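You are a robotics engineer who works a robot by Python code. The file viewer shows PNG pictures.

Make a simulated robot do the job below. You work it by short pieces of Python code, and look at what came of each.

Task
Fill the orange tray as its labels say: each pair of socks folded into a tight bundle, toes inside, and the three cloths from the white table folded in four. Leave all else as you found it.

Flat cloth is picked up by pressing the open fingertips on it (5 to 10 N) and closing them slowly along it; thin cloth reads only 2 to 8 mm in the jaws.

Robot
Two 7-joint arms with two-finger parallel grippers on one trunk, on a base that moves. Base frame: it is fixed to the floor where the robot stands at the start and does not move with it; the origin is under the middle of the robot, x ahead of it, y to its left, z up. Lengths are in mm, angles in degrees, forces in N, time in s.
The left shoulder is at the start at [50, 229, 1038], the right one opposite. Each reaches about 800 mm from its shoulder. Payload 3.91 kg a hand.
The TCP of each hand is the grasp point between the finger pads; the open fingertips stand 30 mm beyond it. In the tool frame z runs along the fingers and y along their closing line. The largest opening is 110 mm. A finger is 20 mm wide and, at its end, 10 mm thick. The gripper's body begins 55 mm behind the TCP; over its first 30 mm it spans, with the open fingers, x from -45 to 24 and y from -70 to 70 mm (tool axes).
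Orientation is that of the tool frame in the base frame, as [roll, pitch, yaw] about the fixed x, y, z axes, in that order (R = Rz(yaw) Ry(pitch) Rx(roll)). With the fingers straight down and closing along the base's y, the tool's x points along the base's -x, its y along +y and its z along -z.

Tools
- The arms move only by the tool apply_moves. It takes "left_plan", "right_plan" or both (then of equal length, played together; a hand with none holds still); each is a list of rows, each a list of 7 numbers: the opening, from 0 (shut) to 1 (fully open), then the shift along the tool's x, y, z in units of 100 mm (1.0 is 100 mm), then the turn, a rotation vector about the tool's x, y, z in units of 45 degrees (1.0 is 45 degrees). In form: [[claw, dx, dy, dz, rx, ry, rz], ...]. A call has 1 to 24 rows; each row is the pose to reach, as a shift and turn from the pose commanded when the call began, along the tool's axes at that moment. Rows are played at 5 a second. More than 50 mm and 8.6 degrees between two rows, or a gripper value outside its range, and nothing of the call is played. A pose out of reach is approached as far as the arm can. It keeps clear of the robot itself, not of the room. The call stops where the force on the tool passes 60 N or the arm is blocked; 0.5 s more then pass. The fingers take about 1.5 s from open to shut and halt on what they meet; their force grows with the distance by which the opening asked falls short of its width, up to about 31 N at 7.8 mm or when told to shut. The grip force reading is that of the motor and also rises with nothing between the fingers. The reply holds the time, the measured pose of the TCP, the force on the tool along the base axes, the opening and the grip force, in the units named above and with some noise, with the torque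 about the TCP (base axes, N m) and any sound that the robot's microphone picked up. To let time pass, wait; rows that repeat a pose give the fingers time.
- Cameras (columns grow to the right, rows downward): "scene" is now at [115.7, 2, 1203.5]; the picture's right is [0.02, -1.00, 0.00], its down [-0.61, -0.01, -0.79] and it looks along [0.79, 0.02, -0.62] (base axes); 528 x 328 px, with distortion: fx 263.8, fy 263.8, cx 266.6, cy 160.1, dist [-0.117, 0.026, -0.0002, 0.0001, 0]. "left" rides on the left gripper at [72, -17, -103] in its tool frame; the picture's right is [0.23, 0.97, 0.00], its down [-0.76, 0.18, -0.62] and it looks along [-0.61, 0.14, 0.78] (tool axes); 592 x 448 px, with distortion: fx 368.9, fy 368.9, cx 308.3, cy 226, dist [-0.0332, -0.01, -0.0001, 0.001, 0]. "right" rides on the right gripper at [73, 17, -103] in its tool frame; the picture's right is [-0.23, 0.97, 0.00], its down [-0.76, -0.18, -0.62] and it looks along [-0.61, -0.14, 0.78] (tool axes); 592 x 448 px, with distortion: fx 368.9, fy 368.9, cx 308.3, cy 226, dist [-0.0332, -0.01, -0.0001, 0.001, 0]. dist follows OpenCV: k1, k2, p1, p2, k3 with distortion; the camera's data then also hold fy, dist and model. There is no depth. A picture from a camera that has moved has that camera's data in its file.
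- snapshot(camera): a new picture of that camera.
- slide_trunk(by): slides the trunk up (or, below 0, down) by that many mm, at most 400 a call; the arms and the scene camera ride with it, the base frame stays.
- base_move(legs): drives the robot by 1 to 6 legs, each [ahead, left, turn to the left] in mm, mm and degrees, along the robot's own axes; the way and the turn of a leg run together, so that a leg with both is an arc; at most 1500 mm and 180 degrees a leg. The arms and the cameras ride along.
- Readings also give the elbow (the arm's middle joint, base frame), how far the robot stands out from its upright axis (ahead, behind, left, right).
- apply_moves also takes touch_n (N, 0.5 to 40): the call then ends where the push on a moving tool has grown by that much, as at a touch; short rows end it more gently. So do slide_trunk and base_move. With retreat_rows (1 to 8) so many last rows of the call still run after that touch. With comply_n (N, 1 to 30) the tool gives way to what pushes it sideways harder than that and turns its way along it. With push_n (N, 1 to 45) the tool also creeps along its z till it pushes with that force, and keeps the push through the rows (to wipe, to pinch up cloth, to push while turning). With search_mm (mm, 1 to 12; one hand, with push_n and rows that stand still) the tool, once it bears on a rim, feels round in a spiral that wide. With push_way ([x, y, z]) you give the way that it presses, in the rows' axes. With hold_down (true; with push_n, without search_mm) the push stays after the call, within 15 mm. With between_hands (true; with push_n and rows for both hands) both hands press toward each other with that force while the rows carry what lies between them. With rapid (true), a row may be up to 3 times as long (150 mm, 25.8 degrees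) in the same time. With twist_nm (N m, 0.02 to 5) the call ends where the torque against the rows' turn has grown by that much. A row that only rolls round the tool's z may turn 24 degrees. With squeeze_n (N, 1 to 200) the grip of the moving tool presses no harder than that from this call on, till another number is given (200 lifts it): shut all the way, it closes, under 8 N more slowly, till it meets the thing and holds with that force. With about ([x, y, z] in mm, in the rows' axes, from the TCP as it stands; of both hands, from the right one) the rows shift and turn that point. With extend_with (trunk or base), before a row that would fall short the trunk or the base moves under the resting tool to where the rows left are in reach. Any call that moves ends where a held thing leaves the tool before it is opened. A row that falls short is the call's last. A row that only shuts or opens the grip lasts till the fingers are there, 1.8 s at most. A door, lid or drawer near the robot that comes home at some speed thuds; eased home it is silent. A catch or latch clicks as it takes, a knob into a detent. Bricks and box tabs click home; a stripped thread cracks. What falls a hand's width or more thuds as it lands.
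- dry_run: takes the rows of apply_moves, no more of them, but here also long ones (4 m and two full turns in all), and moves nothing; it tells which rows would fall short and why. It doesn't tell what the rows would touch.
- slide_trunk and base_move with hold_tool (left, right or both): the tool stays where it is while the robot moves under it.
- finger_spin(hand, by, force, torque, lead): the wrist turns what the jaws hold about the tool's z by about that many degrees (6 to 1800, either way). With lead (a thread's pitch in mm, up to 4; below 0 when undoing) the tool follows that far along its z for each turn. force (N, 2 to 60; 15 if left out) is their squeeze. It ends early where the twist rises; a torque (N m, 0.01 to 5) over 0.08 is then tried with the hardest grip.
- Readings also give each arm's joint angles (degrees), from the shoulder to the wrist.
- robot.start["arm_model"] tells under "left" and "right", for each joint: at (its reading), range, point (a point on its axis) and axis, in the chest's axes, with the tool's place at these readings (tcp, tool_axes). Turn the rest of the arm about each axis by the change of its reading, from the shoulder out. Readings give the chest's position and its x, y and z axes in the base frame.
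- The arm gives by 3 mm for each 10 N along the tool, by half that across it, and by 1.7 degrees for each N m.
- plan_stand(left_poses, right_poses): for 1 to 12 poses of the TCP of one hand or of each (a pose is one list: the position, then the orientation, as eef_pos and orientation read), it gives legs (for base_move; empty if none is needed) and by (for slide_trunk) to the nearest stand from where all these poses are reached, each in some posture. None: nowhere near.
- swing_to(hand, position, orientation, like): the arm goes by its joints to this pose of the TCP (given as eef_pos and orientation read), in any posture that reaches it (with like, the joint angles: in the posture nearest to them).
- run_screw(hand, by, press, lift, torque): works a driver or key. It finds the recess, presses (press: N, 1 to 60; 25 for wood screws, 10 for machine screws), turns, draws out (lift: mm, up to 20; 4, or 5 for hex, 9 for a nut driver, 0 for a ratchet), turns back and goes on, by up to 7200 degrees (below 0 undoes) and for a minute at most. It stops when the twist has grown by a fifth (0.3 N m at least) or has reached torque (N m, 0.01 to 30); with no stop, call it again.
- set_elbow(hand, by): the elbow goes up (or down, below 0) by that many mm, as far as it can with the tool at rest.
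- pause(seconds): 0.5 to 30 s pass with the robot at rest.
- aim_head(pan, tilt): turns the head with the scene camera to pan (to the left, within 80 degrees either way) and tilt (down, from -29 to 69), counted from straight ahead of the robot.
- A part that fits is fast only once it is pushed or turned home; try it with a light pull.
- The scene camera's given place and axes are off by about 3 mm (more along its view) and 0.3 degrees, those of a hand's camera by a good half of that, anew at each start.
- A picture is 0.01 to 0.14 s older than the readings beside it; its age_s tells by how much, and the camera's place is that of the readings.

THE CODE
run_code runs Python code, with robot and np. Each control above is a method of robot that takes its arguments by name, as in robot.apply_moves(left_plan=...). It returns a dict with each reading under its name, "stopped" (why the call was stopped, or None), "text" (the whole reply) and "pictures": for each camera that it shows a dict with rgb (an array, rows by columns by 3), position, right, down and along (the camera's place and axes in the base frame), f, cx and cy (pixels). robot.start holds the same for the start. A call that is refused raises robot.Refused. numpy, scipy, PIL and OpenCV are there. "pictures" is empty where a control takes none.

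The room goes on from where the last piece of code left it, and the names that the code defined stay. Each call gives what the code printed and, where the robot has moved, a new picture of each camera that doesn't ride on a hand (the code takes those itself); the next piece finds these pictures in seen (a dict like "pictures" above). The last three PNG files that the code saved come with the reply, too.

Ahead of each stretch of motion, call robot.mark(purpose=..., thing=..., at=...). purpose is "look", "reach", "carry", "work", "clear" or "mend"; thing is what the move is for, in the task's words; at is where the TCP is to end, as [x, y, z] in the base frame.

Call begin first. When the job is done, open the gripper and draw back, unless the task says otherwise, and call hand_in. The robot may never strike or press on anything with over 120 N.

Request:
begin()

```text
The code runs in /workdir/runs/start0.
clock: 0.0
left_eef_pos: [524.8, 173.1, 1093.0]
left_orientation: [179.6, 0.2, -180.0]
left_force: [0.0, 0.0, 0.0]
left_wrist_torque: [0.0, 0.0, 0.0]
left_width: 109.8
left_grip_force: 0.0
left_joint angles: [132.1, 22.1, -118.9, 64.6, -51.6, 98.3, -144.8]
left_elbow: [273.8, 329.0, 1228.2]
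right_eef_pos: [375.1, -184.5, 1078.8]
right_orientation: [-179.9, -0.1, 179.5]
right_force: [0.0, 0.0, 0.0]
right_wrist_torque: [0.0, 0.0, 0.0]
right_width: 109.8
right_grip_force: 0.1
right_joint angles: [140.4, 43.3, -109.2, 105.4, -51.4, 97.7, -121.1]
right_elbow: [206.9, -427.9, 1218.0]
trunk travel left (down, up): [-258.0, 245.0]
robot x, y, heading: [-0.3, 0.9, 0.2]
stands out: [570.0, 300.0, 410.0, 500.0]
chest position: [-0.0, -0.1, 1037.7]
chest axes: [[1.0, 0.0, 0.0], [0.0, 1.0, 0.0], [0.0, 0.0, 1.0]]
head pan, tilt: [1.3, 38.0]
at 0 s; pictures: scene
```

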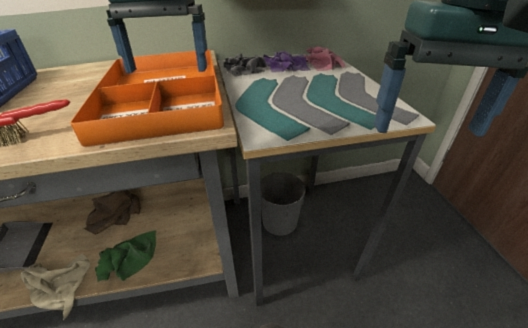

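```python
from PIL import Image
import cv2, json
print(robot.start.keys())
print(robot.start['text'] if 'text' in robot.start else '')
print(json.dumps(robot.start['arm_model'],default=lambda o:np.array(o).tolist()))
def save(p,name,scale=1):
    im=Image.fromarray(p['rgb'])
    if scale!=1: im=im.resize((int(im.width*scale),int(im.height*scale)),Image.LANCZOS)
    im.save(name)
P={}
for c in ['scene','left','right']:
    r=robot.snapshot(camera=c)
    p=r['pictures'][c]; P[c]=p
    print(c,{k:v for k,v in p.items() if k!='rgb'})
    save(p,c+'.png',3 if c=='scene' else 2)
```

```text
dict_keys(['stopped', 'text', 'clock', 'left_eef_pos', 'left_orientation', 'left_force', 'left_wrist_torque', 'left_width', 'left_grip_force', 'left_joint angles', 'left_elbow', 'right_eef_pos', 'right_orientation', 'right_force', 'right_wrist_torque', 'right_width', 'right_grip_force', 'right_joint angles', 'right_elbow', 'trunk travel left (down, up)', 'robot x, y, heading', 'stands out', 'chest position', 'chest axes', 'head pan, tilt', 'pictures', 'arm_model'])
clock: 0.0
left_eef_pos: [524.8, 173.1, 1093.0]
left_orientation: [179.6, 0.2, -180.0]
left_force: [0.0, 0.0, 0.0]
left_wrist_torque: [0.0, 0.0, 0.0]
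left_width: 109.8
left_grip_force: 0.0
left_joint angles: [132.1, 22.1, -118.9, 64.6, -51.6, 98.3, -144.8]
left_elbow: [273.8, 329.0, 1228.2]
right_eef_pos: [375.1, -184.5, 1078.8]
right_orientation: [-179.9, -0.1, 179.5]
right_force: [0.0, 0.0, 0.0]
right_wrist_torque: [0.0, 0.0, 0.0]
right_width: 109.8
right_grip_force: 0.1
right_joint angles: [140.4, 43.3, -109.2, 105.4, -51.4, 97.7, -121.1]
right_elbow: [206.9, -427.9, 1218.0]
trunk travel left (down, up): [-258.0, 245.0]
robot x, y, heading: [-0.3, 0.9, 0.2]
stands out: [570.0, 300.0, 410.0, 500.0]
chest position: [-0.0, -0.1, 1037.7]
chest axes: [[1.0, 0.0, 0.0], [0.0, 1.0, 0.0], [0.0, 0.0, 1.0]]
head pan, tilt: [1.3, 38.0]
{"left": {"at": [132.15, 22.06, -118.94, 64.58, -51.57, 98.28, -144.78], "range": [[-66.0, 170.0], [-23.0, 147.0], [-147.0, 147.0], [2.0, 144.0], [-164.0, 164.0], [-115.0, 115.0], [-172.0, 172.0]], "point": [[50.0, 164.6, 0.0], [50.0, 229.0, 0.0], [113.9, 263.9, 57.8], [274.4, 329.2, 190.0], [359.5, 288.1, 216.1], [524.4, 171.5, 245.1], [524.6, 171.9, 190.1]], "axis": [[0.0, -1.0, 0.0], [-0.6711, 0.0, 0.7414], [-0.6871, -0.3755, -0.6219], [0.4525, 0.4485, -0.7708], [-0.8083, 0.5714, -0.1421], [0.5763, 0.8172, 0.0075], [-0.0027, -0.0072, 1.0]], "slides": [false, false, false, false, false, false, false], "tcp": [524.9, 172.9, 55.1], "tool_axes": [[-1.0, -0.0005, -0.0027], [-0.0005, 1.0, 0.0072], [0.0027, 0.0072, -1.0]]}, "right": {"at": [140.41, 43.28, -109.22, 105.36, -51.44, 97.66, -121.14], "range": [[-66.0, 170.0], [-23.0, 147.0], [-147.0, 147.0], [2.0, 144.0], [-164.0, 164.0], [-115.0, 115.0], [-172.0, 172.0]], "point": [[50.0, -164.6, 0.0], [50.0, -229.0, 0.0], [93.1, -292.8, 52.2], [207.2, -427.8, 179.7], [269.5, -356.3, 204.6], [375.5, -184.0, 231.1], [375.4, -184.1, 176.1]], "axis": [[0.0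, -1.0, 0.0], [0.7706, 0.0, -0.6373], [0.464, -0.6855, 0.5611], [-0.5839, 0.2397, 0.7757], [0.5195, 0.8445, 0.1301], [-0.8518, 0.5239, 0.0006], [-0.0022, -0.0024, -1.0]], "slides": [false, false, false, false, false, false, false], "tcp": [375.1, -184.4, 41.1], "tool_axes": [[-1.0, 0.0079, 0.0022], [0.0079, 1.0, -0.0024], [-0.0022, -0.0024, -1.0]]}}
scene {'position': array([ 115.7,    2. , 1203.5]), 'right': array([ 0.023 , -0.9997,  0.    ]), 'down': array([-0.615 , -0.0142, -0.7884]), 'along': array([ 0.7882,  0.0182, -0.6151]), 'f': 263.8, 'cx': 266.6, 'cy': 160.1, 'fy': 263.8, 'dist': array([-1.17e-01,  2.60e-02, -2.00e-04,  1.00e-04,  0.00e+00]), 'model': 'radial', 'age_s': 0.037}
left {'position': array([ 451.9,  154.7, 1196.9]), 'right': array([-0.2279,  0.9737,  0.0057]), 'down': array([0.7595, 0.1741, 0.6268]), 'along': array([ 0.6093,  0.1472, -0.7792]), 'f': 368.9, 'cx': 308.3, 'cy': 226.0, 'fy': 368.9, 'dist': array([-0.0332, -0.01  , -0.0001,  0.001 ,  0.    ]), 'model': 'radial', 'age_s': 0.037}
right {'position': array([ 302.3, -166.8, 1182.7]), 'right': array([ 0.2347,  0.9721, -0.0033]), 'down': array([ 0.7612, -0.1817,  0.6226]), 'along': array([ 0.6046, -0.1486, -0.7825]), 'f': 368.9, 'cx': 308.3, 'cy': 226.0, 'fy': 368.9, 'dist': array([-0.0332, -0.01  , -0.0001,  0.001 ,  0.    ]), 'model': 'radial', 'age_s': 0.047}
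at 0 s; pictures: scene.png, left.png, right.png
```

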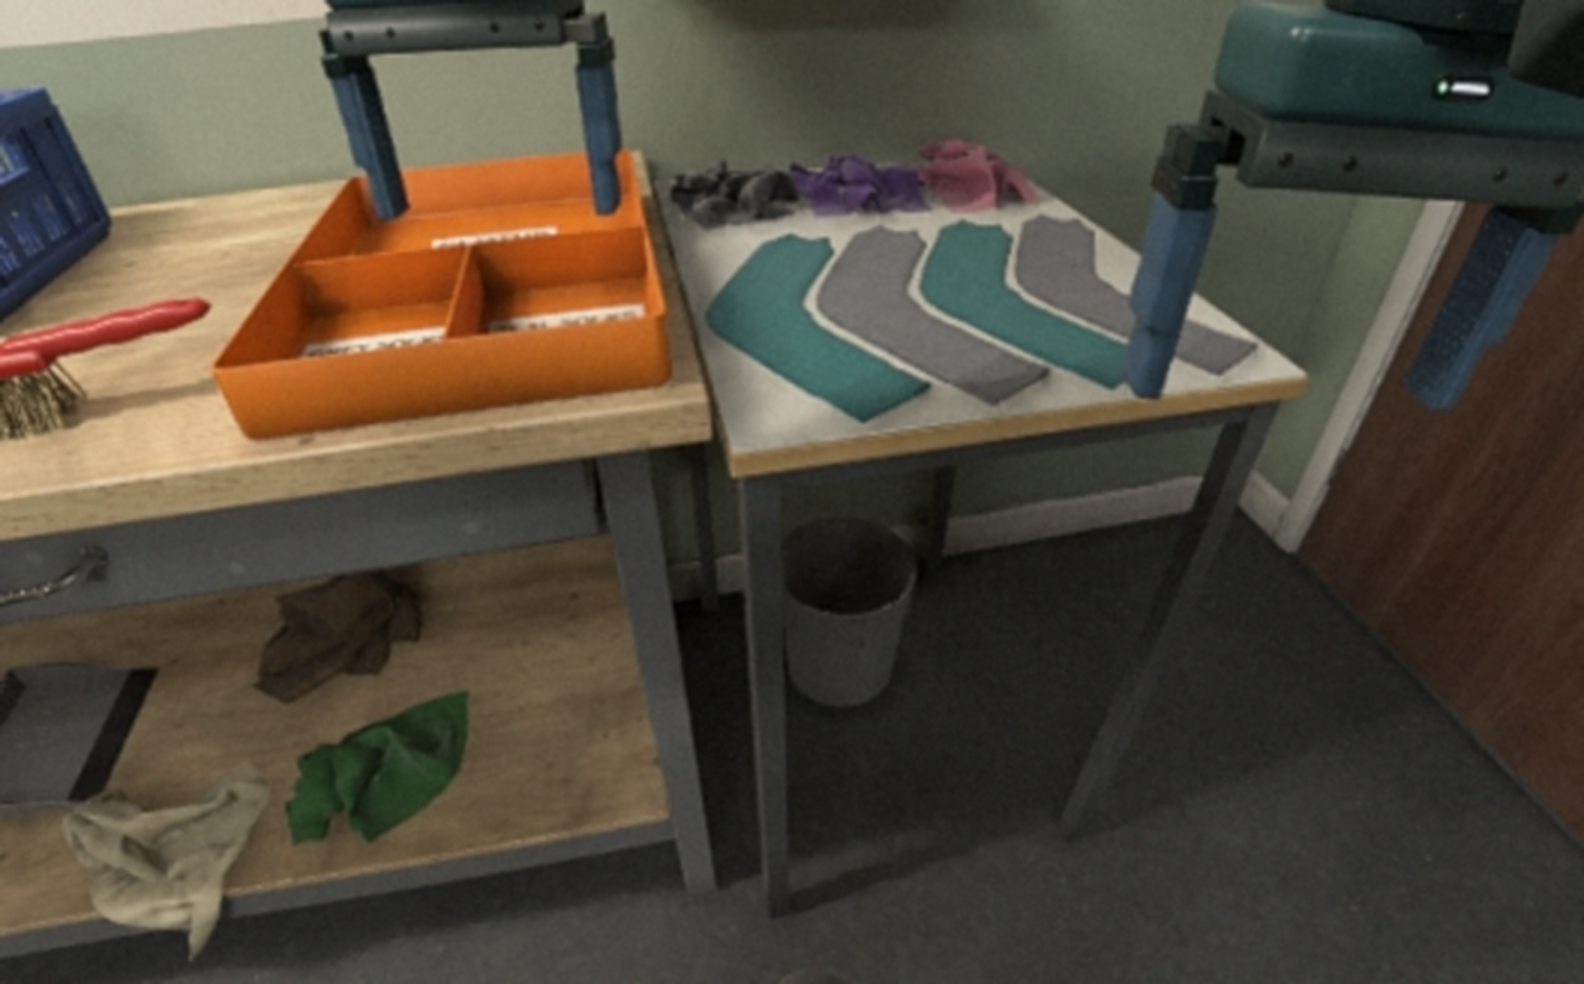

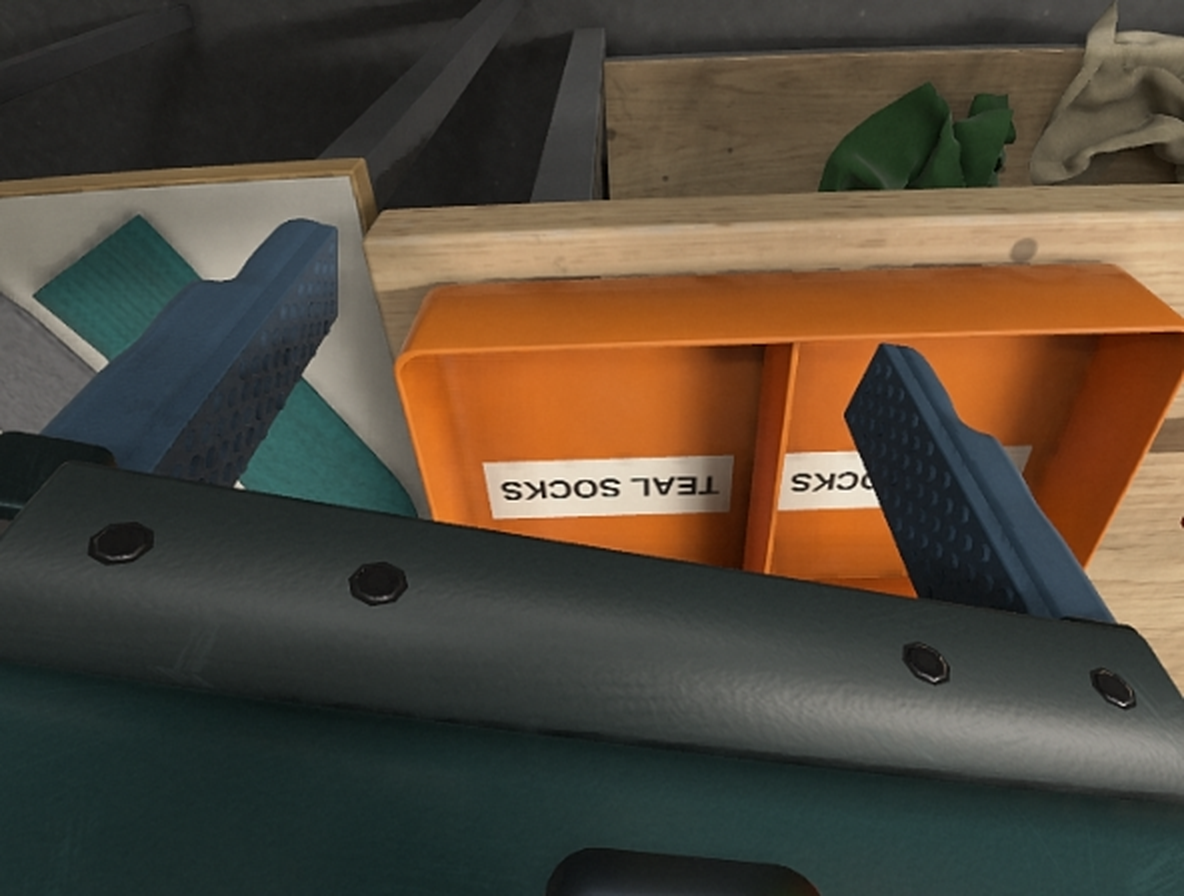

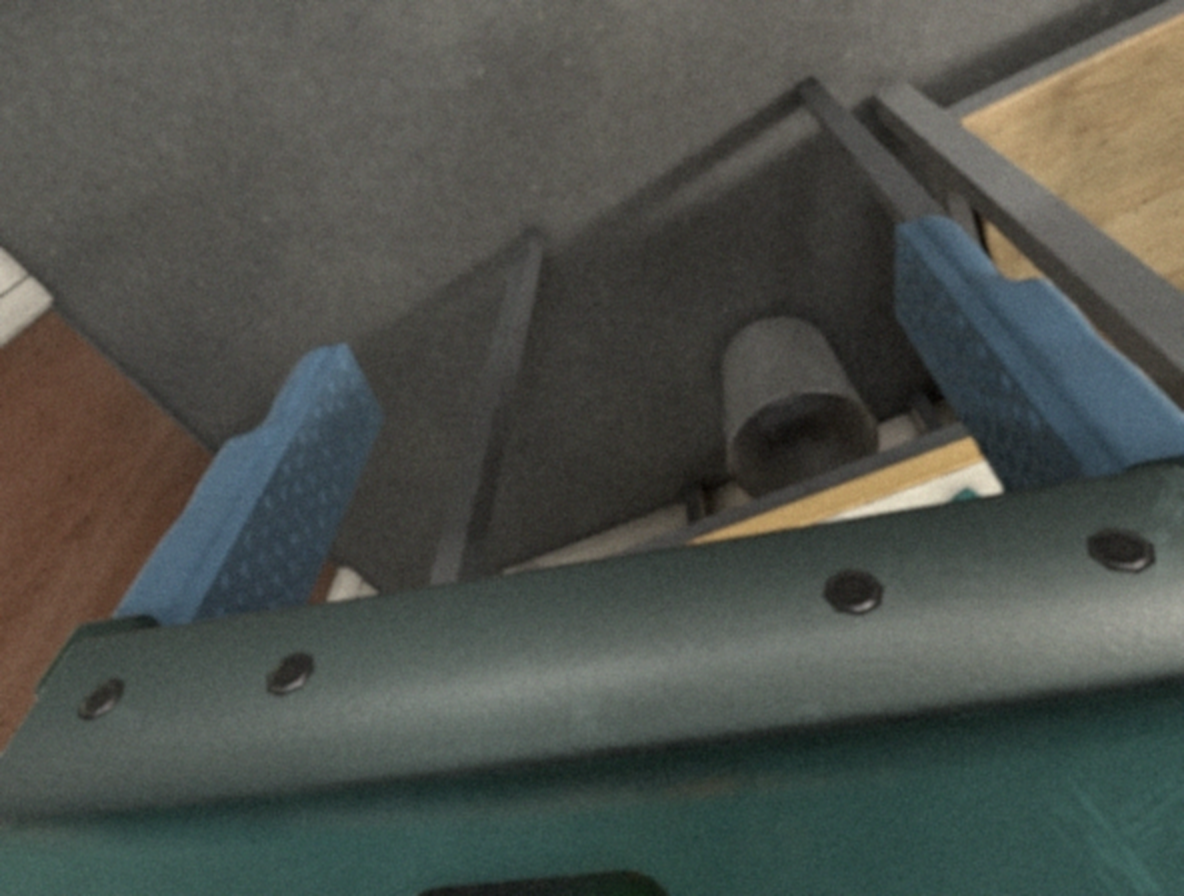

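```python
from scipy.spatial.transform import Rotation as Rot
def Kof(p): return np.array([[p['f'],0,p['cx']],[0,p.get('fy',p['f']),p['cy']],[0,0,1.]])
def ray(p,uv):
    n=cv2.undistortPointsIter(np.array([[uv]],float),Kof(p),np.array(p['dist'],float),None,None,(3,50,1e-9))[0,0]
    d=n[0]*np.array(p['right'])+n[1]*np.array(p['down'])+np.array(p['along'])
    return np.array(p['position'],float),d/np.linalg.norm(d)
def onz(p,uv,z):
    o,d=ray(p,uv); return o+d*(z-o[2])/d[2]
def tri(*obs):
    A=np.zeros((3,3));b=np.zeros(3);rs=[]
    for p,uv in obs:
        o,d=ray(p,uv);M=np.eye(3)-np.outer(d,d);A+=M;b+=M@o;rs.append((o,M))
    x=np.linalg.solve(A,b)
    return x.round(1),[round(float(np.linalg.norm(M@(x-o))),1) for o,M in rs]
def proj(p,X):
    X=np.atleast_2d(np.array(X,float))-np.array(p['position'])
    C=np.stack([X@p['right'],X@p['down'],X@p['along']],1)
    return cv2.projectPoints(C,np.zeros(3),np.zeros(3),Kof(p),np.array(p['dist'],float))[0][:,0]
S,L,Rr=P['scene'],P['left'],P['right']
def s(u,v,k=3): return ((u+.5)/k-.5,(v+.5)/k-.5)
print('table FL top',tri((S,s(730,456)),(L,s(355,173,2))))
print('sock cuff',tri((S,s(865,421)),(L,s(138,214,2))))
print('sock cuff2',tri((S,s(930,385)),(L,s(34,296,2))))
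print('tray FR top',tri((S,s(664,314)),(L,s(398,358,2))))
print('tray FR bot',tri((S,s(668,380)),(L,s(432,288,2))))
print('bench FR top',tri((S,s(709,403)),(L,s(364,238,2))))
print('divider',tri((S,s(446,338)),(L,s(797,343,2))))
```

```text
table FL top (array([584.2,  65.4, 860.2]), [0.5, 0.5])
sock cuff (array([623.9, -34.3, 865. ]), [1.9, 1.9])
sock cuff2 (array([677.5, -91.1, 867.1]), [0.4, 0.4])
tray FR top (array([611.1, 108.6, 961.1]), [0.8, 0.8])
tray FR bot (array([607.3, 110.7, 910.3]), [1.4, 1.4])
bench FR top (array([596.3,  79.7, 898.3]), [0.6, 0.6])
divider (array([569.6, 248.8, 965.1]), [1.5, 1.5])
at 0 s; pictures: none, as the robot has not moved
```

```python
def top(p,z,x0,x1,y0,y1,k=1.5,grid=50,name=None):
    # picture up = +x, left = +y
    H=int((x1-x0)*k);W=int((y1-y0)*k)
    xs=x1-(np.arange(H)+.5)/k; ys=y1-(np.arange(W)+.5)/k
    X,Y=np.meshgrid(xs,ys,indexing='ij')
    pts=np.stack([X.ravel(),Y.ravel(),np.full(X.size,z)],1)-np.array(p['position'])
    cz=pts@p['along']; a=pts@p['right']/cz; b=pts@p['down']/cz
    k1,k2,p1,p2,k3=p['dist']; r2=a*a+b*b; f=1+k1*r2+k2*r2**2
    u=(a*f+2*p1*a*b+p2*(r2+2*a*a))*p['f']+p['cx']; v=(b*f+p1*(r2+2*b*b)+2*p2*a*b)*p['f']+p['cy']
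    u[(cz<=0)|(r2>3)]=-10
    im=cv2.remap(p['rgb'],u.reshape(H,W).astype('f4'),v.reshape(H,W).astype('f4'),cv2.INTER_CUBIC)
    im=np.ascontiguousarray(im)
    if grid:
        ov=im.copy()
        for x in np.arange(np.ceil(x0/grid)*grid,x1,grid):
            r=int((x1-x)*k); cv2.line(ov,(0,r),(W,r),(255,255,0),1)
        for y in np.arange(np.ceil(y0/grid)*grid,y1,grid):
            c=int((y1-y)*k); cv2.line(ov,(c,0),(c,H),(255,255,0),1)
        im=cv2.addWeighted(im,.75,ov,.25,0)
        for x in np.arange(np.ceil(x0/grid)*grid,x1,grid):
            cv2.putText(im,str(int(x)),(2,int((x1-x)*k)-2),0,.42,(255,255,0),1,cv2.LINE_AA)
        for y in np.arange(np.ceil(y0/grid)*grid,y1,grid):
            cv2.putText(im,str(int(y)),(int((y1-y)*k)+2,12),0,.42,(255,255,0),1,cv2.LINE_AA)
    if name: Image.fromarray(im).save(name)
    return im
def multi(cam,n=6):
    ps=[robot.snapshot(camera=cam)['pictures'][cam] for i in range(n)]
    p=dict(ps[-1]); p['rgb']=np.mean([q['rgb'].astype(float) for q in ps],0).round().astype('u1'); return p
S=multi('scene')
top(S,862,500,1400,-650,500,k=1.1,name='top.png')
for nm,uv in dict(FL=(730,456),FR=(1306,378),BL=(650,168),BR=(1010,160)).items(): print(nm,onz(S,s(*uv),862).round())
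for nm,uv in dict(FL=(216,368),FR=(664,314),BL=(352,178),BR=(632,151),ML=(292,262),MR=(645,227),D0=(446,338),D1=(470,246)).items(): print(nm,onz(S,s(*uv),962).round())
Image.fromarray(S['rgb'][30:150,200:450]).resize((1500,720),Image.LANCZOS).save('crop.png')
```

```text
FL [582.  65. 862.]
FR [ 714. -436.  862.]
BL [1308.  255.  862.]
BR [1370. -293.  862.]
FL [538. 398. 962.]
FR [610. 108. 962.]
BL [951. 511. 962.]
BR [1027.  214.  962.]
ML [716. 445. 962.]
MR [781. 153. 962.]
D0 [576. 250. 962.]
D1 [741. 295. 962.]
at 0 s; pictures: top.png, crop.png
```

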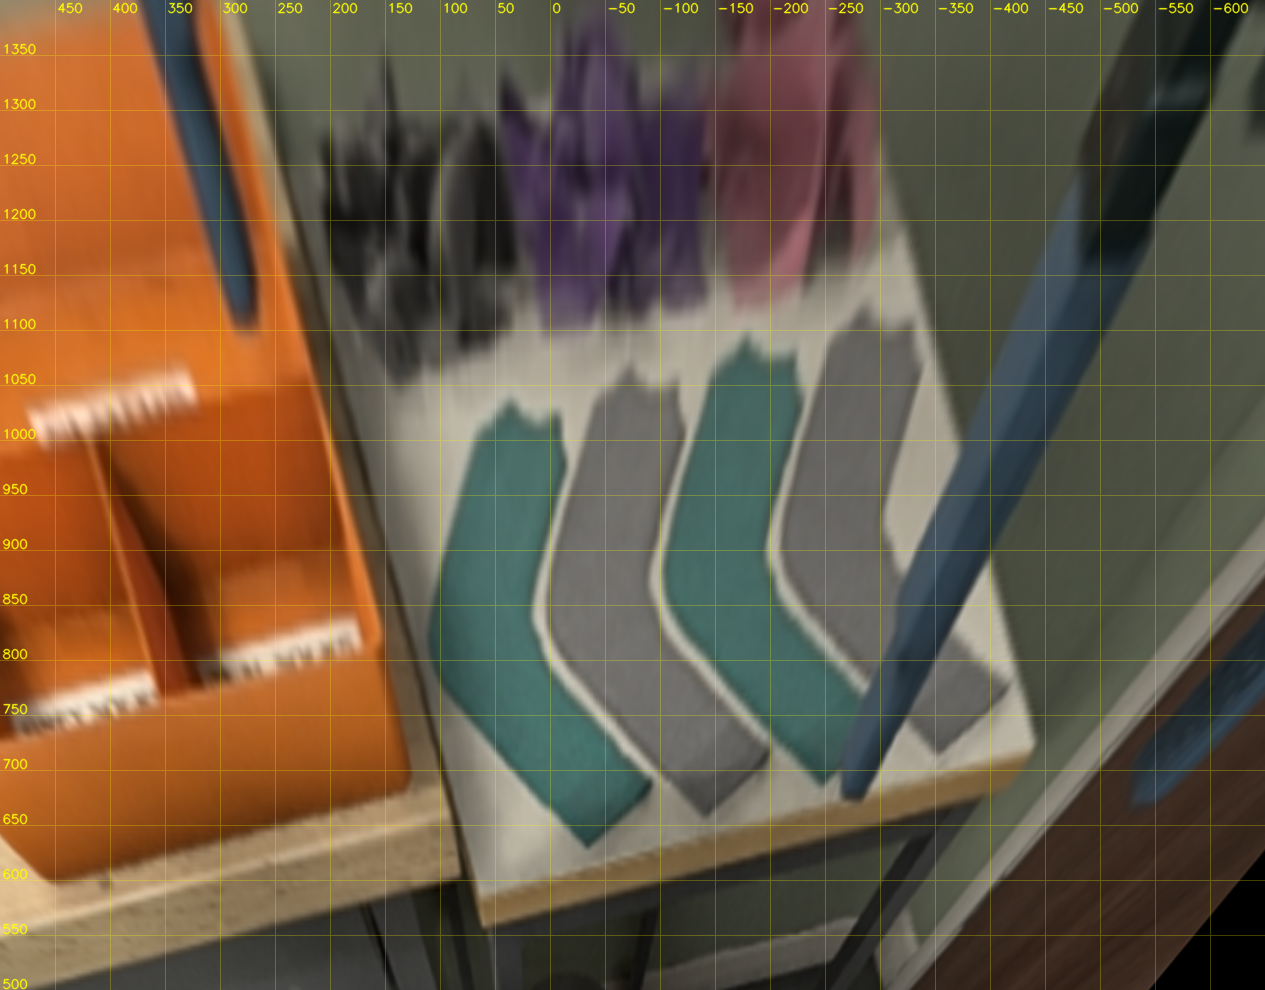

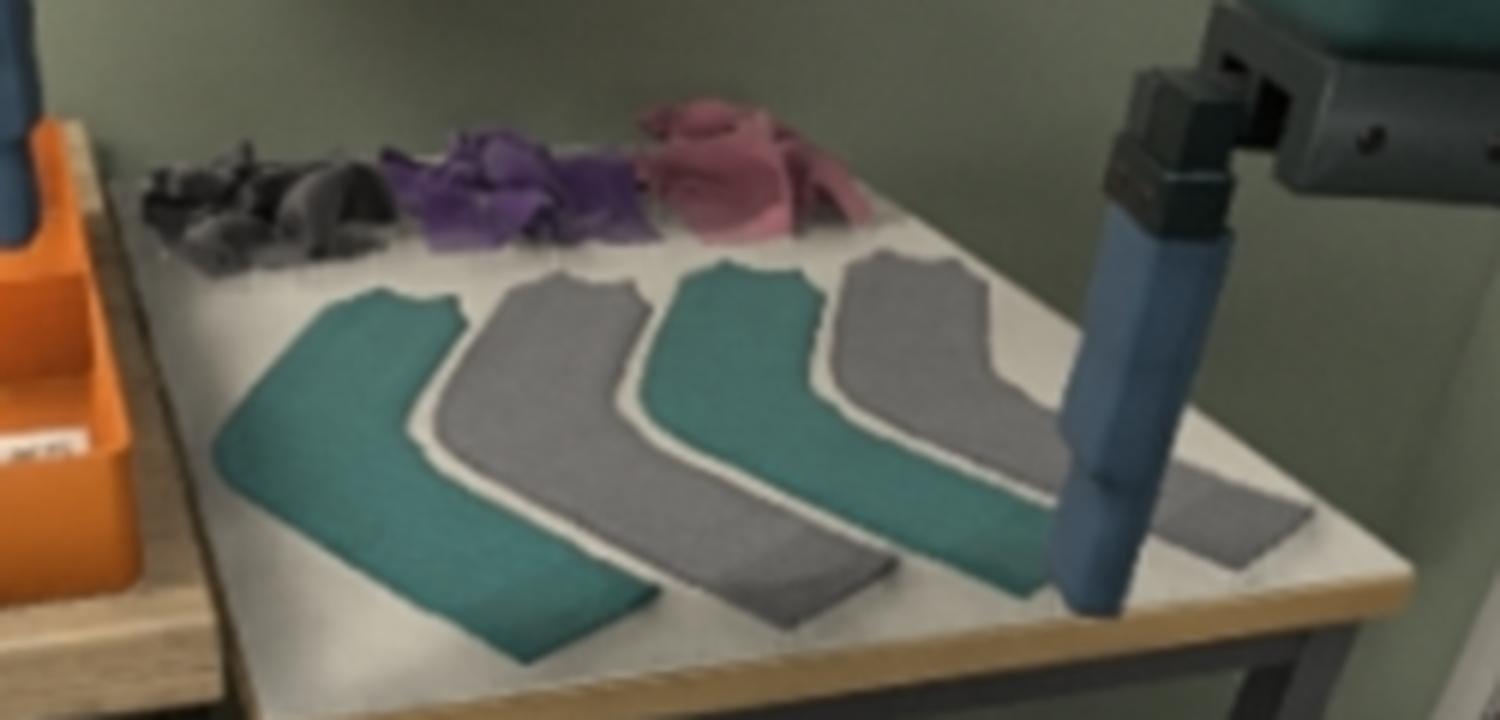

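```python
for nm,uv in dict(corner=(1240,510),door=(1295,555),door2=(1584,850),legFL=(778,915),legFR=(1072,838),bench=(700,890),bin=(840,705),wall=(700,597)).items(): print(nm,onz(S,s(*uv),0).round())
print(proj(Rr,[530,-5,0]))
robot.mark(purpose='look',thing='floor in front of the white table',at=[375,-184,1079])
r=robot.aim_head(pan=-10,tilt=62)
p=multi('scene',3); save(p,'scene.png',3)
print(r['text'])
```

```text
corner [ 1568. -1039.     0.]
door [ 1408. -1107.     0.]
door2 [  686. -1294.     0.]
legFL [612.  47.  -0.]
legFR [ 737. -419.    0.]
bench [646. 167.   0.]
bin [995. -49.   0.]
wall [1260.  239.    0.]
[[383.64113263  18.40376333]]
clock: 1.3
left_eef_pos: [524.8, 173.1, 1093.0]
left_orientation: [179.6, 0.2, -180.0]
left_force: [0.1, 0.0, 0.0]
left_wrist_torque: [0.0, 0.01, 0.0]
left_width: 109.8
left_grip_force: 0.1
left_joint angles: [132.1, 22.1, -118.9, 64.6, -51.6, 98.3, -144.8]
left_elbow: [273.8, 329.0, 1228.2]
right_eef_pos: [375.1, -184.5, 1078.8]
right_orientation: [-179.9, -0.1, 179.5]
right_force: [0.0, 0.0, -0.1]
right_wrist_torque: [0.01, 0.0, 0.0]
right_width: 109.8
right_grip_force: 0.0
right_joint angles: [140.4, 43.3, -109.2, 105.4, -51.4, 97.7, -121.1]
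right_elbow: [206.9, -427.9, 1218.0]
trunk travel left (down, up): [-258.0, 245.0]
robot x, y, heading: [-0.3, 0.9, 0.2]
stands out: [570.0, 300.0, 410.0, 500.0]
chest position: [-0.0, -0.1, 1037.7]
chest axes: [[1.0, 0.0, 0.0], [0.0, 1.0, 0.0], [0.0, 0.0, 1.0]]
head pan, tilt: [-10.0, 62.0]
at 1 s; pictures: scene, scene.png
```

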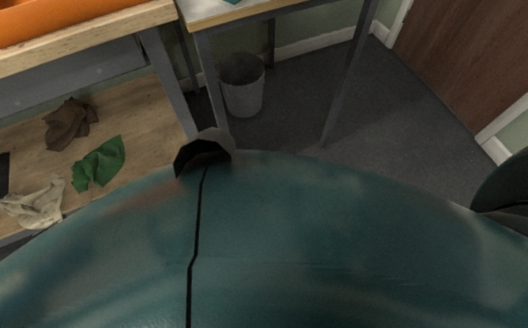

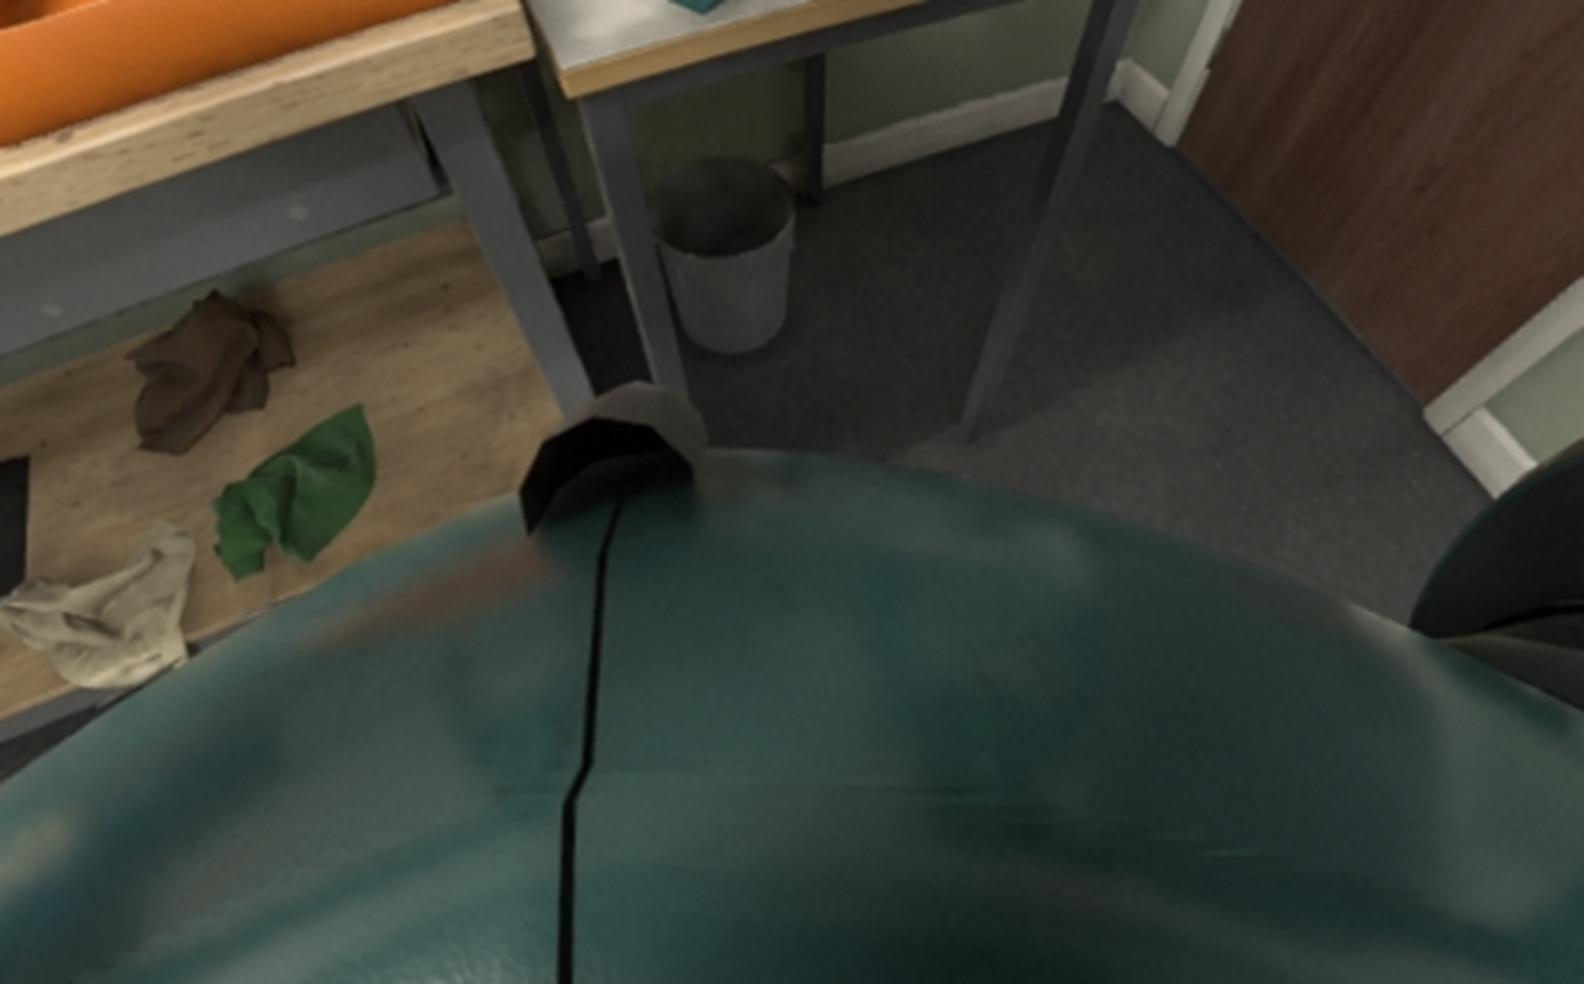

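```python
import time
print({k:v for k,v in p.items() if k!='rgb'})
from scipy.spatial.transform import Slerp
TH=np.radians(14.6); O=np.array([648.,-185.,0]); RT=Rot.from_euler('z',TH)
def W(q): return RT.apply(np.array(q,float))+O      # table -> base
def T(x): return RT.inv().apply(np.array(x,float)-O)  # base -> table
R0=Rot.from_euler('x',180,degrees=True)
def ori(yaw=0,lean=0,ldir=None):
    # table-frame tool orientation: yaw of tool x from u; fingers lean by 'lean' toward direction ldir
    if ldir is None: ldir=yaw
    a=np.radians(ldir); ax=np.array([np.sin(a),-np.cos(a),0])
    return Rot.from_rotvec(ax*np.radians(lean))*Rot.from_euler('z',yaw,degrees=True)*R0
last=r
GR={'left':1.0,'right':1.0}
def cur(h):
    return T(last[h+'_eef_pos']), RT.inv()*Rot.from_euler('xyz',last[h+'_orientation'],degrees=True)
def brief(r=None):
    r=r or last
    print('t',r['clock'],'stopped:',r['stopped'])
    for h in ('left','right'):
        R=RT.inv()*Rot.from_euler('xyz',r[h+'_orientation'],degrees=True)
        print(' ',h,T(r[h+'_eef_pos']).round(1),'tip',(T(r[h+'_eef_pos'])+R.apply([0,0,30])).round(1),'F',r[h+'_force'],'w',r[h+'_width'],'g',r[h+'_grip_force'],'q',np.round(r[h+'_joint angles']).astype(int).tolist(),'elb',T(r[h+'_elbow']).round())
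    known=('clock','left_','right_','trunk','robot x','stands','chest','head')
    for l in r['text'].split('\n'):
        if not l.startswith(known): print('  >>',l)
def torows(h,poses):
    p0,Rc=cur(h); out=[]
    for (q,R,g) in poses:
        out.append([float(np.clip(g,0,1))]+list(Rc.inv().apply(np.array(q)-p0)/100)+list((Rc.inv()*R).as_rotvec(degrees=True)/45))
    return [[float(x) for x in row] for row in out]
def path(h,wps,step=42,astep=7.8,n=None,ease=True):
    # wps: list of (pos,R or None,grip or None); returns poses along the polyline
    p0,Rc=cur(h); ps=[p0];Rs=[Rc];gs=[GR[h]]
    for w in wps:
        ps.append(np.array(w[0],float) if w[0] is not None else ps[-1]); Rs.append(w[1] if len(w)>1 and w[1] is not None else Rs[-1]); gs.append(w[2] if len(w)>2 and w[2] is not None else gs[-1])
    c=[max(np.linalg.norm(ps[i+1]-ps[i])/step,np.degrees((Rs[i].inv()*Rs[i+1]).magnitude())/astep,1e-3) for i in range(len(wps))]
    cs=np.r_[0,np.cumsum(c)]
    need=int(np.ceil(cs[-1]))+(1 if ease and cs[-1]>2 else 0)
    n=max(n or 0,need,1)
    wts=np.ones(n)
    if ease and n>=4 and n-1>=cs[-1]: wts[0]=wts[-1]=.5
    ts=np.cumsum(wts)/wts.sum()*cs[-1]; ts=np.minimum(ts,cs[-1])
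    sl=Slerp(cs,Rot.concatenate(Rs)); ps=np.array(ps)
    return [(np.array([np.interp(t,cs,ps[:,k]) for k in range(3)]),sl(t),float(np.interp(t,cs,gs))) for t in ts]
def play(pl,quiet=False,**kw):
    global last
    n=len(next(iter(pl.values()))); nc=int(np.ceil(n/24)); b=np.linspace(0,n,nc+1).round().astype(int)
    for i in range(nc):
        a={h+'_plan':torows(h,ps[b[i]:b[i+1]]) for h,ps in pl.items()}
        last=robot.apply_moves(**a,**kw)
        for h,ps in pl.items(): GR[h]=ps[b[i+1]-1][2]
        if last['stopped']: break
    if not quiet or last['stopped']: brief()
    return last
def plan(left=None,right=None,step=42,astep=7.8,n=None,ease=True):
    d={h:w for h,w in (('left',left),('right',right)) if w is not None}
    n=max(len(path(h,w,step,astep,n,ease)) for h,w in d.items())
    return {h:path(h,w,step,astep,n,ease) for h,w in d.items()}
def go(left=None,right=None,step=42,astep=7.8,n=None,ease=True,quiet=False,**kw):
    return play(plan(left,right,step,astep,n,ease),quiet=quiet,**kw)
def dry(left=None,right=None):
    a={}
    for h,w in (('left',left),('right',right)):
        if w is None: continue
        p0,Rc=cur(h); ps=[]
        for x in w:
            p0=np.array(x[0],float) if x[0] is not None else p0; Rc=x[1] if len(x)>1 and x[1] is not None else Rc; ps.append((p0,Rc,1))
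        a[h+'_plan']=torows(h,ps)
    print(robot.dry_run(**a)['text'])
def mark(purpose,thing,at): robot.mark(purpose=purpose,thing=thing,at=[float(x) for x in W(at)])
def tp(p):
    q=dict(p); q['position']=T(p['position'])
    for k in ('right','down','along'): q[k]=RT.inv().apply(p[k])
    return q
def snap(c,n=1): return tp(multi(c,n))
brief()
print(T([0,0,0]))
for sg in (1,-1):
    dry(left=[(T([450,260,1110]),ori(-14.6+sg*90)),(T([400,330,1120]),ori(-14.6))])
    dry(right=[(T([380,-250,1100]),ori(-14.6+sg*90)),(T([400,-300,1120]),ori(-14.6))])
```

```text
{'position': array([  92.7,  -11.1, 1171.4]), 'right': array([-0.1735, -0.9848,  0.    ]), 'down': array([-0.8694,  0.1532, -0.4697]), 'along': array([ 0.4626, -0.0815, -0.8828]), 'f': 263.8, 'cx': 266.6, 'cy': 160.1, 'fy': 263.8, 'dist': array([-1.17e-01,  2.60e-02, -2.00e-04,  1.00e-04,  0.00e+00]), 'model': 'radial', 'age_s': 0.05}
t 1.3 stopped: None
  left [ -29.   377.6 1093. ] tip [ -28.8  377.8 1063. ] F [0.1, 0.0, 0.0] w 109.8 g 0.1 q [132, 22, -119, 65, -52, 98, -145] elb [-233.  592. 1228.]
  right [-264.    69.3 1078.8] tip [-264.    69.2 1048.8] F [0.0, 0.0, -0.1] w 109.8 g 0.0 q [140, 43, -109, 105, -51, 98, -121] elb [-488. -124. 1218.]
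[-580.4427112   342.36714068    0.        ]
left hand would fall short: row 1, 2 (row 1: joint 6, 7 at its end (1 is at the shoulder); short by 67.0 mm and 52.0 degrees; another posture of the arm reaches the last pose; with extend_with the robot looks for a place from which the rows are in reach)
every row is in reach
every row is in reach
right hand would fall short: row 1, 2 (row 1: joint 6, 7 at its end (1 is at the shoulder); short by 28.0 mm and 35.0 degrees; another posture of the arm reaches the last pose; with extend_with the robot looks for a place from which the rows are in reach)
at 1 s; pictures: scene
```

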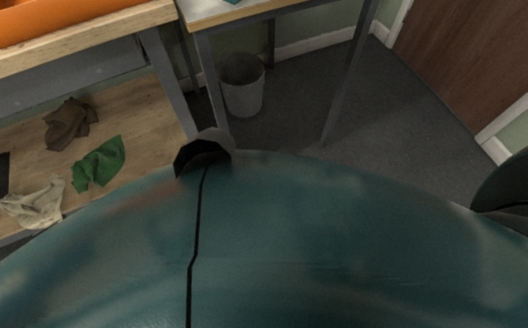

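```python
robot.mark(purpose='reach',thing='socks',at=[400,-300,1120])
go(left=[(T([460,255,1108]),ori(-14.6-90)),(T([400,330,1120]),ori(-14.6))],right=[(T([388,-243,1100]),ori(-14.6+90)),(T([400,-300,1120]),ori(-14.6))],astep=8.2)
Lp=multi('left',2);Rp=multi('right',4)
save(Lp,'left.png',2);save(Rp,'right.png',2)
print(last['stands out'])
```

```text
t 6.3 stopped: None
  left [-110.2  560.9 1119.9] tip [-110.2  560.9 1089.9] F [-0.1, 0.0, -0.2] w 109.8 g 0.1 q [154, 53, -127, 91, -55, 107, 32] elb [-318.  755. 1212.]
  right [-268.7  -49.3 1120. ] tip [-268.7  -49.2 1090. ] F [-0.2, 0.0, 0.0] w 109.8 g 0.1 q [152, 50, -124, 93, -53, 105, 36] elb [-541. -139. 1220.]
  >> left joints allow a turn about the tool's z of: [210.0, -140.0]
  >> right joints allow a turn about the tool's z of: [140.0, -210.0]
[500.0, 300.0, 540.0, 530.0]
at 6 s; pictures: scene, left.png, right.png
```

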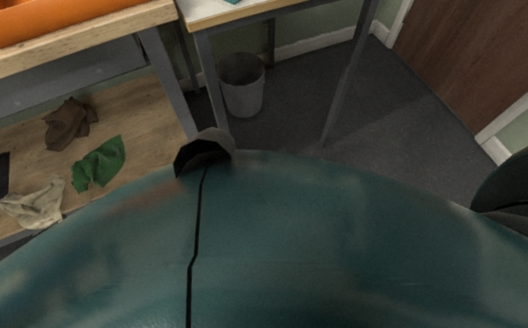

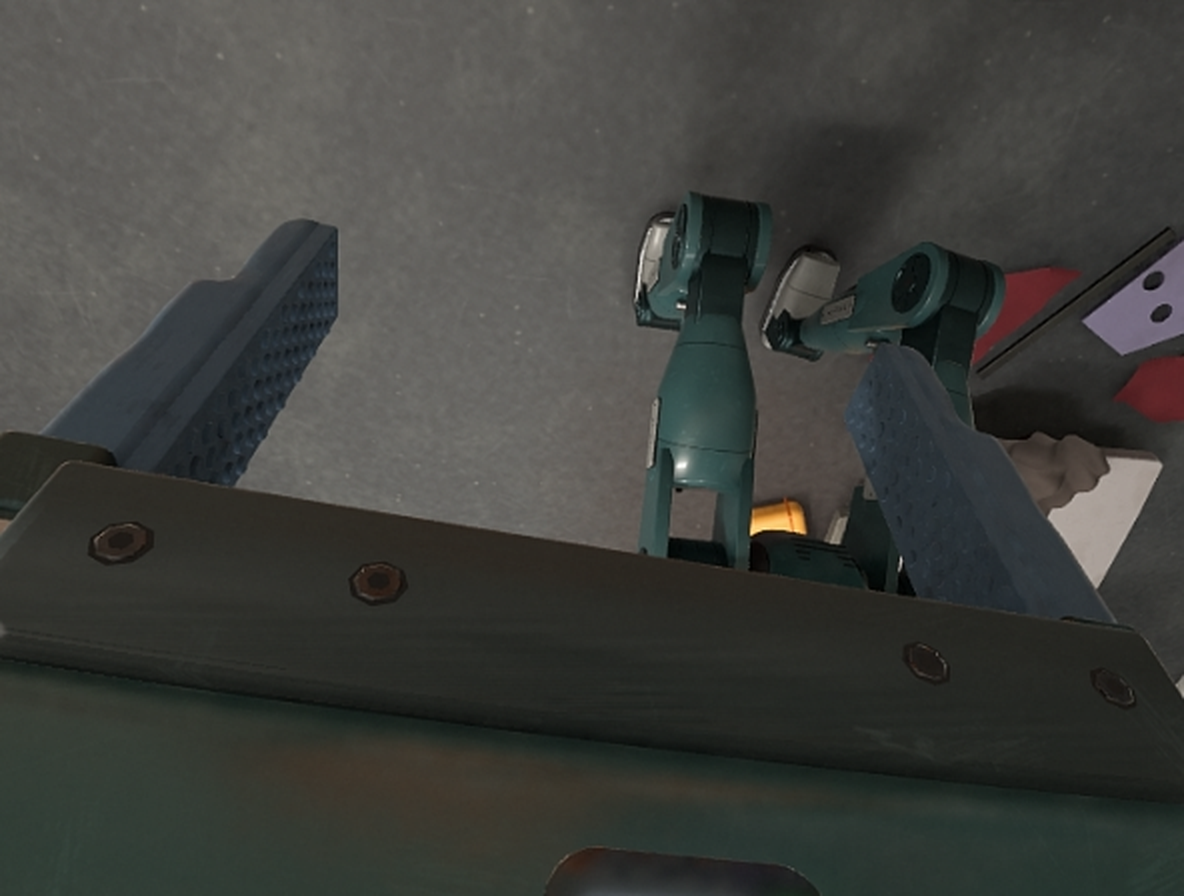

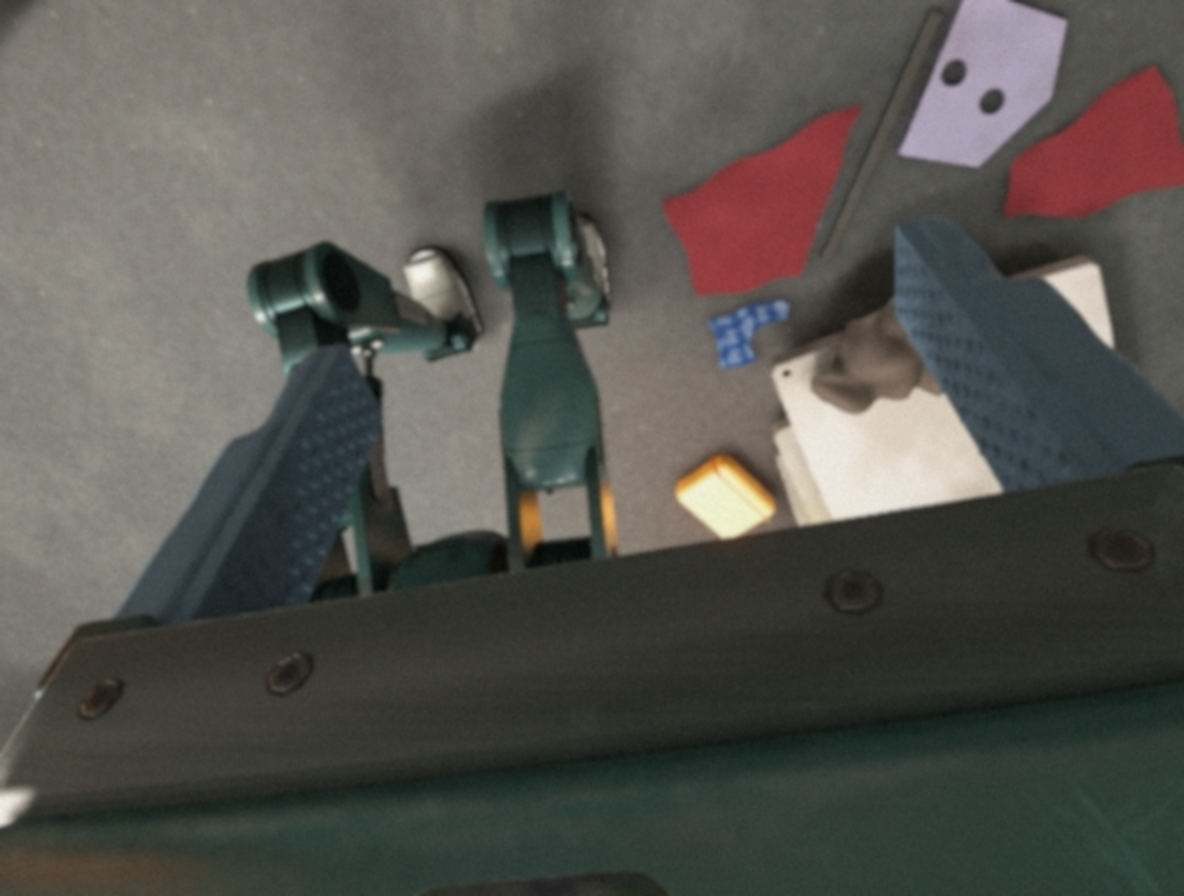

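```python
a=top(Rp,0,-500,600,-1100,500,k=.6,grid=100);b=top(Lp,0,-500,600,-1100,500,k=.6,grid=100)
Image.fromarray(np.vstack([a,b])).save('top.png')
print('left toe',tri((Lp,s(662,212,2)),(Rp,s(428,248,2))))
print('right toe',tri((Lp,s(818,247,2)),(Rp,s(582,212,2))))
print('left knee',tri((Lp,s(730,196,2)),(Rp,s(285,252,2))))
print('right knee',tri((Lp,s(965,252,2)),(Rp,s(526,197,2))))
for uv in [(665,200),(862,105),(697,295),(935,10),(965,0),(710,320),(677,495)]: print(onz(Rp,s(*uv,2),0).round())
```

```text
left toe (array([ 15. , 153. , -84.4]), [2.5, 2.5])
right toe (array([  18.9, -145.1,  -76.4]), [5.4, 5.4])
left knee (array([216.6, 152.7, 388. ]), [1.1, 1.1])
right knee (array([ 213.4, -148.3,  382.4]), [5.7, 5.7])
[  28. -295.    0.]
[ 105. -623.    0.]
[-157. -318.    0.]
[ 215. -734.    0.]
[ 219. -777.    0.]
[-213. -333.    0.]
[-629. -193.    0.]
at 6 s; pictures: top.png
```

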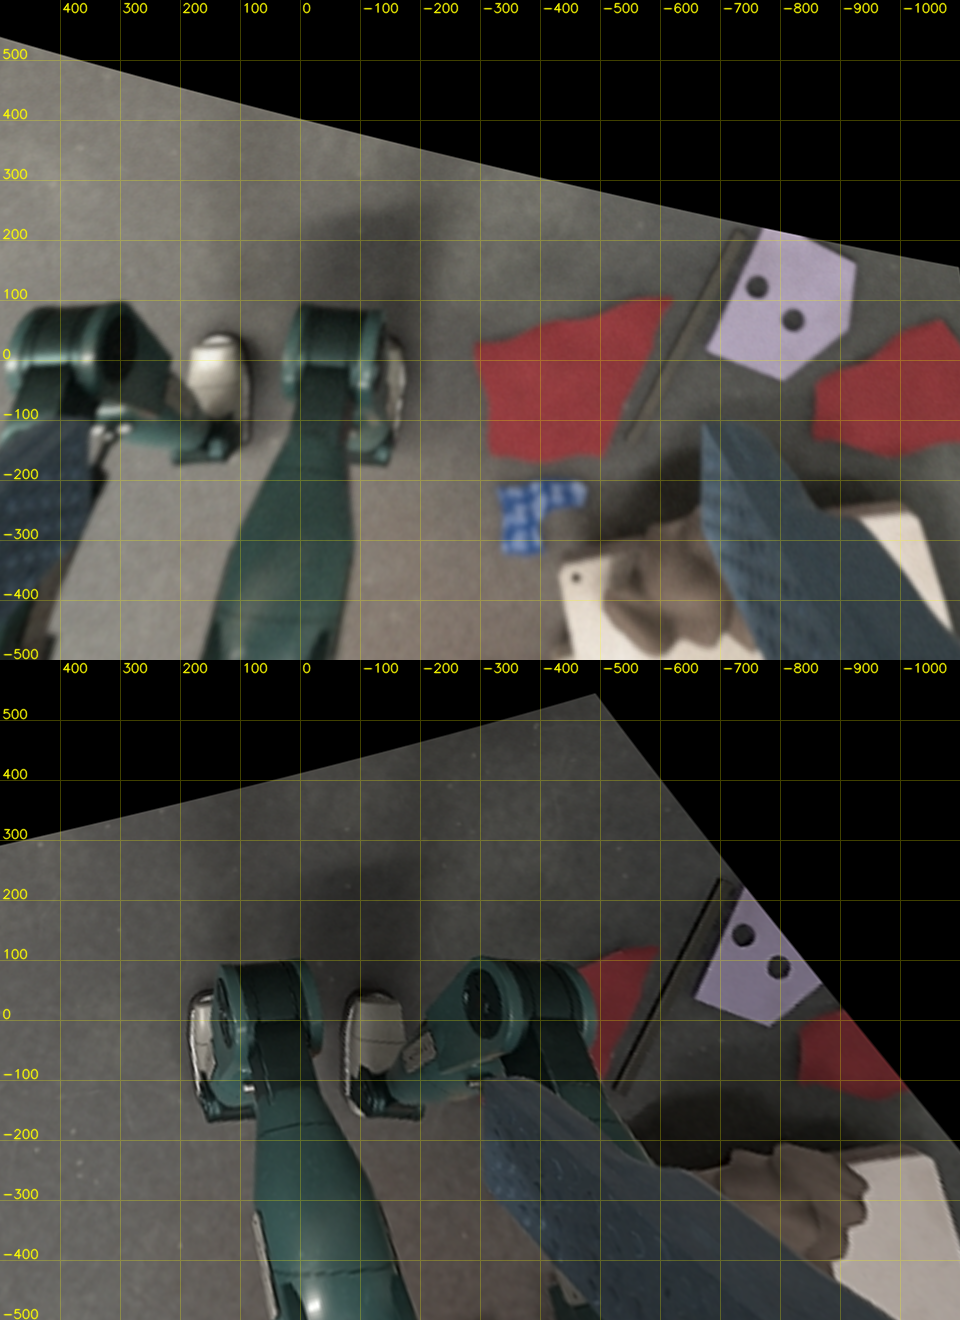

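```python
mark('reach','socks on the white table',[155,-300,1270])
last=robot.slide_trunk(by=150)
goal=W([-245,0,0]); x,y,hd=last['robot x, y, heading']
l1=np.array([270,-50.]); d=goal[:2]-np.array([x,y])-Rot.from_euler('z',hd,degrees=True).apply([*l1,0])[:2]
dth=14.6-hd
# the second leg is an arc: its chord is turned by half of the turn
d2=Rot.from_euler('z',-(hd+dth/2),degrees=True).apply([*d,0])[:2]
print(d2)
last=robot.base_move(legs=[[270,-50,0],[float(d2[0]),float(d2[1]),float(dth)]])
print(last['robot x, y, heading'],T([*last['robot x, y, heading'][:2],0]),last['stands out'])
last=robot.aim_head(pan=0,tilt=42)
brief()
S=snap('scene',5);save(S,'scene.png',3)
top(S,862,-50,750,-350,650,k=1.2,name='top.png');
```

```text
[ 114.28490367 -215.11078844]
[405.5, -250.5, 14.1] [-251.18001681   -2.25813129    0.        ] [500.0, 300.0, 540.0, 530.0]
t 14.3 stopped: None
  left [ 153.6  326.4 1270. ] tip [ 153.6  326.4 1240. ] F [-0.1, 0.1, 0.0] w 109.8 g 0.0 q [153, 53, -126, 91, -55, 107, 32] elb [ -95.  465. 1361.]
  right [ 148.6 -303.7 1269.9] tip [ 148.5 -303.7 1239.9] F [0.0, 0.1, 0.0] w 109.8 g 0.1 q [152, 50, -124, 93, -53, 105, 36] elb [ -93. -457. 1370.]
at 14 s; pictures: scene, scene.png, top.png
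```

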